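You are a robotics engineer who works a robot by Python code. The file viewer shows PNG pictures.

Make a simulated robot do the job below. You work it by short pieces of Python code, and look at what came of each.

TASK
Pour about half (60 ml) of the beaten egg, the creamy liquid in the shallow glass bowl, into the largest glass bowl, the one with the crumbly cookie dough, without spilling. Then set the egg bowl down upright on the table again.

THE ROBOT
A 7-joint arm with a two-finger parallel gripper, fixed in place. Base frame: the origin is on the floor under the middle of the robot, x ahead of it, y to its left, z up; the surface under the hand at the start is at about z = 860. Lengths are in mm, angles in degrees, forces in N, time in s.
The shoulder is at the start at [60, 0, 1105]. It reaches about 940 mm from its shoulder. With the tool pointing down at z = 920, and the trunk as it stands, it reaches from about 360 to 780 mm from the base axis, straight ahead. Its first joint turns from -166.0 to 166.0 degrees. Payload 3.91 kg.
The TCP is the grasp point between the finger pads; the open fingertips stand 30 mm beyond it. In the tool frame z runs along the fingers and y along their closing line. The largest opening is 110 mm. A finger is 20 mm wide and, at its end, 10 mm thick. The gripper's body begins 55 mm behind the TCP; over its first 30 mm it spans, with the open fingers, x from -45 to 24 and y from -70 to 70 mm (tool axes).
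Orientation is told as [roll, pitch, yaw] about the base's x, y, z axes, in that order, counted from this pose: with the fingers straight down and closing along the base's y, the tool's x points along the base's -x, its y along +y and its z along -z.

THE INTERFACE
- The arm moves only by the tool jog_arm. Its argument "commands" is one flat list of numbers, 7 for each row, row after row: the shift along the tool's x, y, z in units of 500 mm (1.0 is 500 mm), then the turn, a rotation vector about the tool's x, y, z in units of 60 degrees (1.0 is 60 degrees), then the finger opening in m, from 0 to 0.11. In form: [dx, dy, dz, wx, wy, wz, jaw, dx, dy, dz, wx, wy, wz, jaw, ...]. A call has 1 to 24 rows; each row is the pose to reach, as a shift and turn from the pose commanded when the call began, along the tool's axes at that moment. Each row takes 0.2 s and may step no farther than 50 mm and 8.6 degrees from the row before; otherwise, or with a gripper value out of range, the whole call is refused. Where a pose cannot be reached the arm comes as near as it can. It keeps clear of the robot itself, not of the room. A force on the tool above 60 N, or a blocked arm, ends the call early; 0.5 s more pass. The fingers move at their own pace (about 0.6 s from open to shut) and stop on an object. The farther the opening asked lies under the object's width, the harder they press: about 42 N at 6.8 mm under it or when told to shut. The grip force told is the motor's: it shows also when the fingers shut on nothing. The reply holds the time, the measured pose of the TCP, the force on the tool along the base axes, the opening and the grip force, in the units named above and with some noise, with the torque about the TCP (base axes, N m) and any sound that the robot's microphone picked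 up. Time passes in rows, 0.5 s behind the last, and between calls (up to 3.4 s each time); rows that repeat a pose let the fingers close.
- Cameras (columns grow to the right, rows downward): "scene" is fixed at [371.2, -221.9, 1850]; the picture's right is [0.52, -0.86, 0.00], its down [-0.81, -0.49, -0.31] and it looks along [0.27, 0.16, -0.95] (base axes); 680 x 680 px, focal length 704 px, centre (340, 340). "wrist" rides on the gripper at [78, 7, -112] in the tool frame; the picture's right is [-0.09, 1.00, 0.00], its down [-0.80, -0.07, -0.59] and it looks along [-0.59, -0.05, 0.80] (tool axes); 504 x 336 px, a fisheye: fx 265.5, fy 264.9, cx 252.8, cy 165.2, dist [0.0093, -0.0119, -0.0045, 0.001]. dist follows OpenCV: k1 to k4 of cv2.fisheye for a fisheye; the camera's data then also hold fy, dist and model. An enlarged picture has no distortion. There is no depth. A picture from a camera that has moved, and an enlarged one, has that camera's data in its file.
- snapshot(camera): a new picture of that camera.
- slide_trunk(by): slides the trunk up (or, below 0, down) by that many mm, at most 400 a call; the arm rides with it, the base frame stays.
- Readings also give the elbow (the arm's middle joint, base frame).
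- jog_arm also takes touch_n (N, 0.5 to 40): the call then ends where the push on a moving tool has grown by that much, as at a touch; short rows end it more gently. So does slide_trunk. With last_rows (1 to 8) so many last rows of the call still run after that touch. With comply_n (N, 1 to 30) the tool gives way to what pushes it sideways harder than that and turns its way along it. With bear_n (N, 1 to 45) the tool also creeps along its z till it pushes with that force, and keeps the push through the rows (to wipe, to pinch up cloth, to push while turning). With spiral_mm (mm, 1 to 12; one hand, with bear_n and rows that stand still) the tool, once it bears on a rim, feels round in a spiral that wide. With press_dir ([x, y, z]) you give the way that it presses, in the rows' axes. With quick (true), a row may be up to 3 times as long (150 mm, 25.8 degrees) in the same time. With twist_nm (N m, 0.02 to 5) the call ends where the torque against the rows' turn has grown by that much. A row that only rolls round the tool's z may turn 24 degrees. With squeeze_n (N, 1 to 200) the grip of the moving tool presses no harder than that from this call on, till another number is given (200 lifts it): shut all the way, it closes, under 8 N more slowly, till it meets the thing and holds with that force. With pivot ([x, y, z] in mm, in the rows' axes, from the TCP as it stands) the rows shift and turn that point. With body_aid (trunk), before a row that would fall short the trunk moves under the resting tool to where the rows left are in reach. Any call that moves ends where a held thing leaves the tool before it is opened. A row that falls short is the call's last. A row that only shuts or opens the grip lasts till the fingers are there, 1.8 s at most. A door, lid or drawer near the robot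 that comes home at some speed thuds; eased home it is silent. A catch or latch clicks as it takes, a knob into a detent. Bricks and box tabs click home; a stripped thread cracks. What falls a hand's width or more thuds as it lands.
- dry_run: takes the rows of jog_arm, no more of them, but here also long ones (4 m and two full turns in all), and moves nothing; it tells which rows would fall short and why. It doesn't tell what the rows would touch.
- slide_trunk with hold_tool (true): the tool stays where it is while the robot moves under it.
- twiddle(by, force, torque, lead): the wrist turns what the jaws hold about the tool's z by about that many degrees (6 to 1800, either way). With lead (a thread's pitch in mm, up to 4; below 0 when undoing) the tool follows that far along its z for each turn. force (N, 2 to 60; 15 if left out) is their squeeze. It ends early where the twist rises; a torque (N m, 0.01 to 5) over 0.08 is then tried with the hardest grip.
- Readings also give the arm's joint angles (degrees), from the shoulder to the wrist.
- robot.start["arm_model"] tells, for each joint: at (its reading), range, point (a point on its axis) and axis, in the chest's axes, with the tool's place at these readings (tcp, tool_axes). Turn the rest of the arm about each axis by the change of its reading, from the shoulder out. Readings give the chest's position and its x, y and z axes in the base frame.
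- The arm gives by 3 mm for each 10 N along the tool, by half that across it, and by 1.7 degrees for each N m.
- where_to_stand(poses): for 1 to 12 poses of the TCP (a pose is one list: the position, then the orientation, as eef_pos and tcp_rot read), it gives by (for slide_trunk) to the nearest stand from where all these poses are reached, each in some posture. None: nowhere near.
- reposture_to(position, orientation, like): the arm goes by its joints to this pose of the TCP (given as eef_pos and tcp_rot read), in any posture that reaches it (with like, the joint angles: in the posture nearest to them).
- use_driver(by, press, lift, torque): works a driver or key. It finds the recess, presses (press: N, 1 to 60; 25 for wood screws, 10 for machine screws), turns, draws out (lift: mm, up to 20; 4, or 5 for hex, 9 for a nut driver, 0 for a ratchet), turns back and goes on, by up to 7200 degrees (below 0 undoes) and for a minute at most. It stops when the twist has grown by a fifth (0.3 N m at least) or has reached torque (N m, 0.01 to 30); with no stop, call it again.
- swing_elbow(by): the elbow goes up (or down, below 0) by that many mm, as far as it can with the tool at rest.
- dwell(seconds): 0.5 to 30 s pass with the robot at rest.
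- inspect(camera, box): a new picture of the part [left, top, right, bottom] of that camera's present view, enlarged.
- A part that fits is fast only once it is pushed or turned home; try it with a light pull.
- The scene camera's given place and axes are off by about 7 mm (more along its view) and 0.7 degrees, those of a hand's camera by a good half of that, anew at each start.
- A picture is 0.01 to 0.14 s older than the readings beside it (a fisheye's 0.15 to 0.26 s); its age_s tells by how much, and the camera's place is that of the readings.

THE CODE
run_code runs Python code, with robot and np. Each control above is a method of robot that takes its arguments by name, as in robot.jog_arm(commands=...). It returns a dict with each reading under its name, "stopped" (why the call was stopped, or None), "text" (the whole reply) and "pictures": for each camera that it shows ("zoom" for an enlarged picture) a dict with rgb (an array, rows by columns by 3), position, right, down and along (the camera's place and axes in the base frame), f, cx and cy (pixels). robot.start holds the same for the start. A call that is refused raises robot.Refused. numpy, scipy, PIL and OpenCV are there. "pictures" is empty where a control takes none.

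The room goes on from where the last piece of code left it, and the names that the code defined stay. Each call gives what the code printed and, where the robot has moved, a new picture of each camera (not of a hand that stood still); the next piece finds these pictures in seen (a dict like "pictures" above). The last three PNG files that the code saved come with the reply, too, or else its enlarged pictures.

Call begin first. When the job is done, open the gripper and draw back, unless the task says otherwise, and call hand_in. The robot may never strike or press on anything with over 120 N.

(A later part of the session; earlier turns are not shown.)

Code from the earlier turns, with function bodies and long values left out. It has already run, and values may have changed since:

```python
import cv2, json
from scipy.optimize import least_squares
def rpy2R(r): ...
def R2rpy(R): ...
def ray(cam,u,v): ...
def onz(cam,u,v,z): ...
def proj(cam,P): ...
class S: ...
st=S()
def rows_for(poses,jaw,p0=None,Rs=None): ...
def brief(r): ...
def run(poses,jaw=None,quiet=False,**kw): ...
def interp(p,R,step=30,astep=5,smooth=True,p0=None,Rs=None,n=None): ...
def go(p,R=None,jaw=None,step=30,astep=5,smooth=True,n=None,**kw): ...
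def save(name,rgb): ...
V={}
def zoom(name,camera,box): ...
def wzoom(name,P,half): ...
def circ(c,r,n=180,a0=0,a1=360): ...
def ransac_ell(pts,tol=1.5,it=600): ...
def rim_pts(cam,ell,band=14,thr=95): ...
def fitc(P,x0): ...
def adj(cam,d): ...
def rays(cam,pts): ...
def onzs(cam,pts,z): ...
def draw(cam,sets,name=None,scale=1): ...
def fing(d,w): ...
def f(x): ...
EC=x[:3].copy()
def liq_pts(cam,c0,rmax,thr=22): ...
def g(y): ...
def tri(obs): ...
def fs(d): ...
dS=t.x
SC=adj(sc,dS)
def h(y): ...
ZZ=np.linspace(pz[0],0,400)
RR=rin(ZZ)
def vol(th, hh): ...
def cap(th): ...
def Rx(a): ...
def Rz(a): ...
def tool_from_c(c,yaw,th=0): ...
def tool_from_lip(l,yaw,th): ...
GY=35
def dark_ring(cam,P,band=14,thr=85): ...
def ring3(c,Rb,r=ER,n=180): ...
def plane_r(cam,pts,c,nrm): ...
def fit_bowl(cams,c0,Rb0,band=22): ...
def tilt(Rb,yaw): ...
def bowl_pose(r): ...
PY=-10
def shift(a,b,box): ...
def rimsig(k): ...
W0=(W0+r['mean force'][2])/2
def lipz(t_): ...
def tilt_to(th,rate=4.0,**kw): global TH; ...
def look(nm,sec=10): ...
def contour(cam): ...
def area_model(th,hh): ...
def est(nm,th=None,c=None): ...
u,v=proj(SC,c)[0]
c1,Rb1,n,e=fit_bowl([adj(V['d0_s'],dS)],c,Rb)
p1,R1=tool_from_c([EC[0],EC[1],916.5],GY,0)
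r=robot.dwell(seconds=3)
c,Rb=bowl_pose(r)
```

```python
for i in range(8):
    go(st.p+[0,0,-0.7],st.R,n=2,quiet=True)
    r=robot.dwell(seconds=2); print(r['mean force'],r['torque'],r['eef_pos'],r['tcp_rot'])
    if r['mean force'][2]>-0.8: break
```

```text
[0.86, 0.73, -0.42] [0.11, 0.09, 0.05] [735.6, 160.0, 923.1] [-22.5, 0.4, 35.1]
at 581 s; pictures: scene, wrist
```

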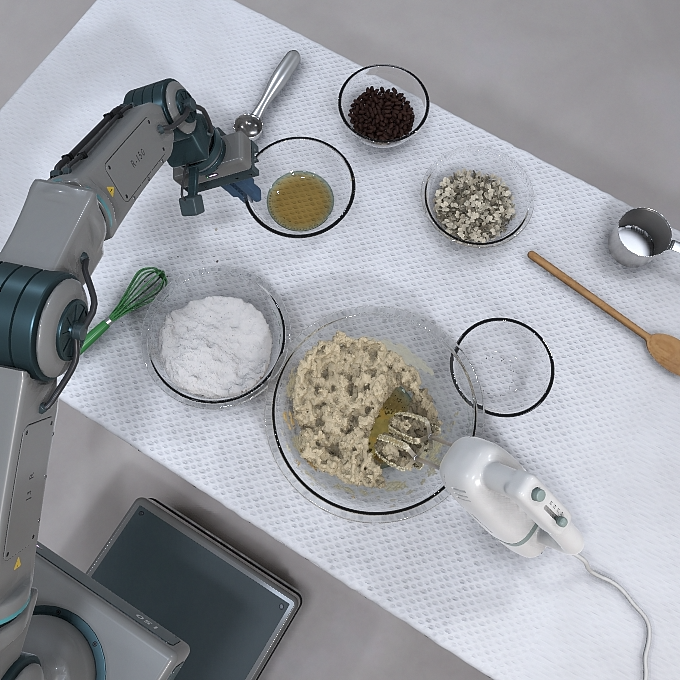

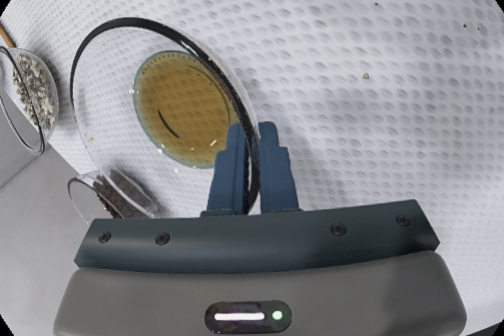

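```python
jw=[0.004,0.008,0.012,0.018,0.026,0.036,0.036,0.036]
r=run([(st.p,st.R)]*len(jw),jw); print(r['text'])
assert r['grip_width']>30
r=go(st.p-st.R[:,2]*70,st.R,step=10)
r=go([660,270,1130],[0,0,10],jaw=0.11,step=25)
r=robot.dwell(seconds=3); print(r['text'])
zoom('e_s','scene',[235,125,365,255]); zoom('e_d','scene',[255,290,500,535])
fin=robot.snapshot(camera='scene')['pictures']['scene']
d=np.abs(cv2.GaussianBlur(fin['rgb'],(0,0),1).astype(float)-cv2.GaussianBlur(V['s4_full']['rgb'],(0,0),1).astype(float)).max(2)
save('c.png',np.clip(d*4,0,255)); save('a.png',V['e_s']['rgb']); save('b.png',V['e_d']['rgb'])
cs=adj(V['e_s'],dS); c1,Rb1,n,e=fit_bowl([cs],EC,np.eye(3)); print('bowl',c1.round(1),tilt(Rb1,0))
lp=liq_pts(V['e_s'],(342,395,0.9),205,190)
def h(y):
    q=onzs(cs,lp,y[0]); return np.hypot(q[:,0]-c1[0],q[:,1]-c1[1])-y[1]
u=least_squares(h,[875,52]); print('liquid z,r',u.x,np.std(u.fun),len(lp))
r0,r1,dz_=59.6,u.x[1],879.9-u.x[0]; print('poured by level drop',np.pi*dz_*(r0*r0+r0*r1+r1*r1)/3/1000)
```

```text
t 583.7 pos [735.3, 160.2, 921.9] rot [-22.2, 0.3, 35.3] F [-0.4, -0.3, 0.8] T [-0.04, -0.02, -0.03] w 35.9 gf 0.0 stop None
t: 583.7
eef_pos: [735.3, 160.2, 921.9]
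tcp_rot: [-22.2, 0.3, 35.3]
wrist_force: [-0.4, -0.3, 0.8]
mean force: [0.07, 0.38, 0.01]
torque: [-0.04, -0.02, -0.03]
grip_width: 35.9
gripper_force: 0.0
joint angles: [-19.5, 60.8, 0.1, 59.8, -26.1, 56.3, -1.8]
elbow: [390.1, 118.0, 1257.0]
joints allow a turn about the tool's z of: [200.0, -180.0]
trunk travel left (down, up): [-550.0, 60.0]
chest position: [-0.7, 0.2, 1103.8]
chest axes: [[1.0, 0.0, -0.0001], [0.0, 1.0, -0.0002], [0.0001, 0.0002, 1.0]]
t 586.4 pos [722.9, 180.8, 986.4] rot [-22.2, 0.3, 35.3] F [0.8, -0.9, 0.4] T [0.03, 0.0, 0.0] w 35.9 gf 0.1 stop None
t 589.1 pos [659.8, 270.3, 1132.6] rot [-0.2, 0.2, 10.3] F [0.1, -0.2, 0.5] T [-0.02, 0.0, -0.03] w 109.6 gf 0.0 stop None
t: 592.1
eef_pos: [659.9, 270.1, 1132.4]
tcp_rot: [-0.2, 0.2, 10.3]
wrist_force: [-0.2, 0.2, 0.7]
mean force: [-0.07, 0.04, -0.06]
torque: [-0.01, -0.02, 0.02]
grip_width: 109.6
gripper_force: 0.1
joint angles: [-21.4, 47.8, 7.0, 47.9, -5.3, 84.8, 16.3]
elbow: [342.8, 115.9, 1330.9]
trunk travel left (down, up): [-550.0, 60.0]
chest position: [-0.7, 0.2, 1103.8]
chest axes: [[1.0, 0.0, -0.0001], [0.0, 1.0, -0.0002], [0.0001, 0.0002, 1.0]]
bowl [784.8  93.3 916.8] (0.17, -0.09)
liquid z,r [872.31454441  52.70406738] 0.15639544932647303 105
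poured by level drop 75.23293604039792
at 592 s; pictures: scene, wrist, c.png, a.png, b.png
```

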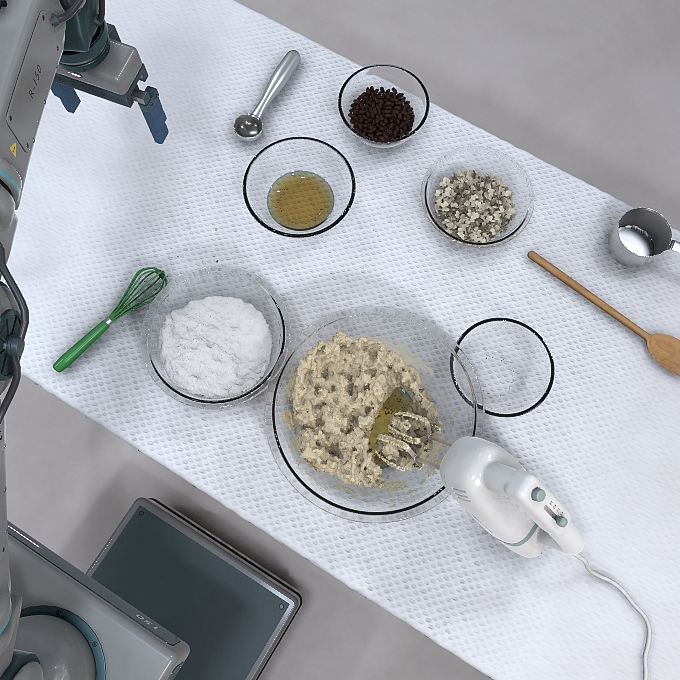

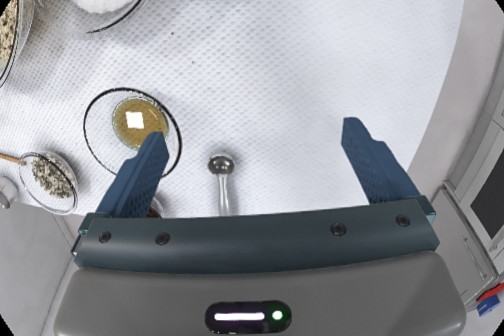

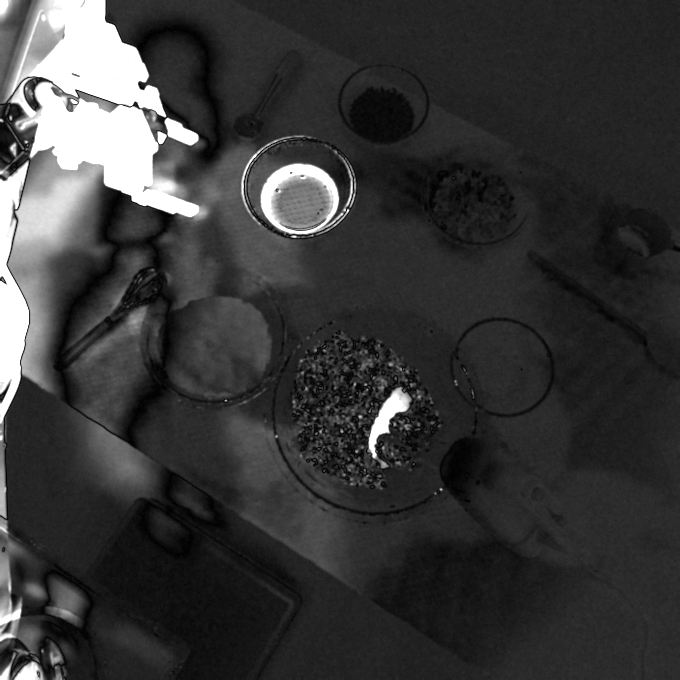

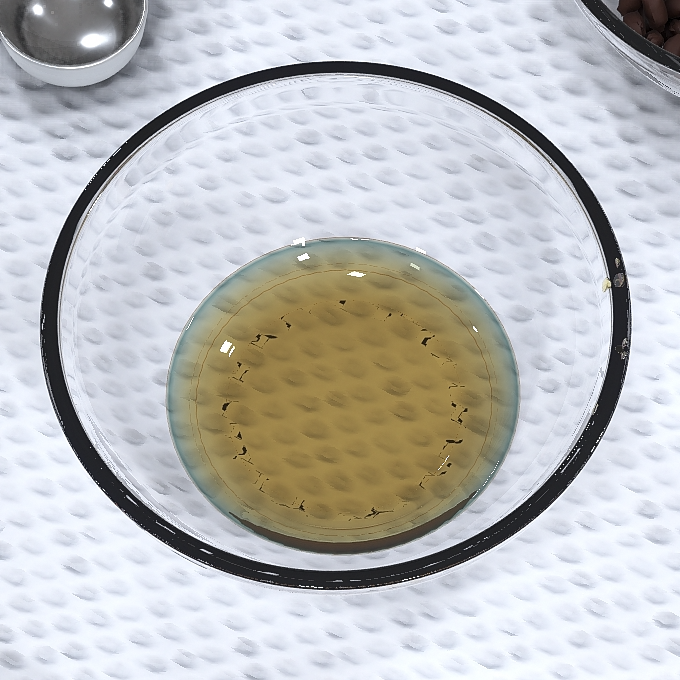

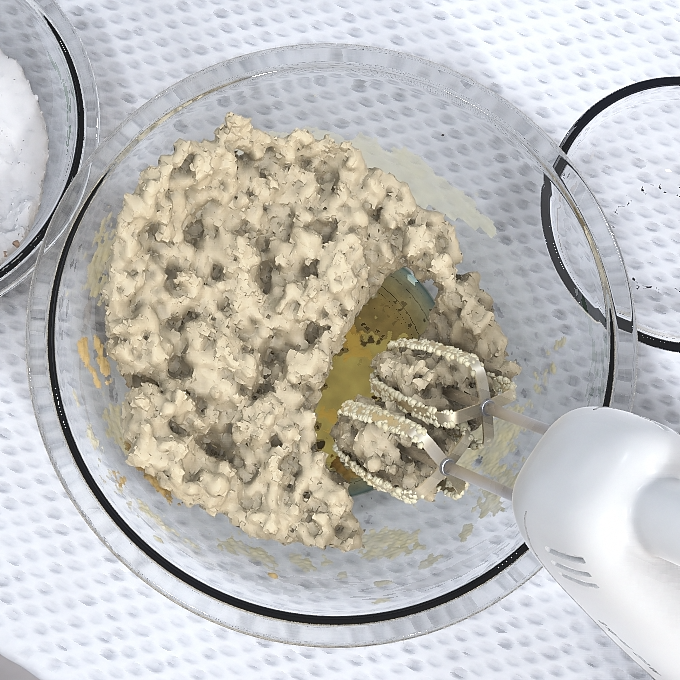

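```python
res={}
for k,c0,rm in (('s_egg',(338,383,0.9),225),('e_s',(342,395,0.9),205)):
    cs=adj(V[k],dS); rp=dark_ring(cs,ring3(EC,np.eye(3)),12); q=onzs(cs,rp,EC[2])
    cc=least_squares(lambda x:np.hypot(q[:,0]-x[0],q[:,1]-x[1])-x[2],[785,94,84],loss='cauchy',f_scale=0.3).x
    lp=liq_pts(V[k],c0,rm,190)
    def h(y):
        q=onzs(cs,lp,y[0]); return np.hypot(q[:,0]-cc[0],q[:,1]-cc[1])-y[1]
    u=least_squares(h,[875,55],loss='cauchy',f_scale=0.3); res[k]=u.x; print(k,cc.round(2),u.x.round(2))
(z0,r0),(z1,r1)=res['s_egg'],res['e_s']
print('by level drop',np.pi*(z0-z1)*(r0*r0+r0*r1+r1*r1)/3/1000,' by radius and profile',vol(0,np.interp(r0,RR,ZZ))-vol(0,np.interp(r1,RR,ZZ)))
```

```text
s_egg [784.32  94.17  84.17] [879.91  59.59]
e_s [784.4   93.03  84.19] [873.36  52.66]
by level drop 64.8768682492526  by radius and profile 56.68416539805936
at 592 s; pictures: none, as the robot has not moved
```

Request:
hand_in()

```text
Handed in.
```

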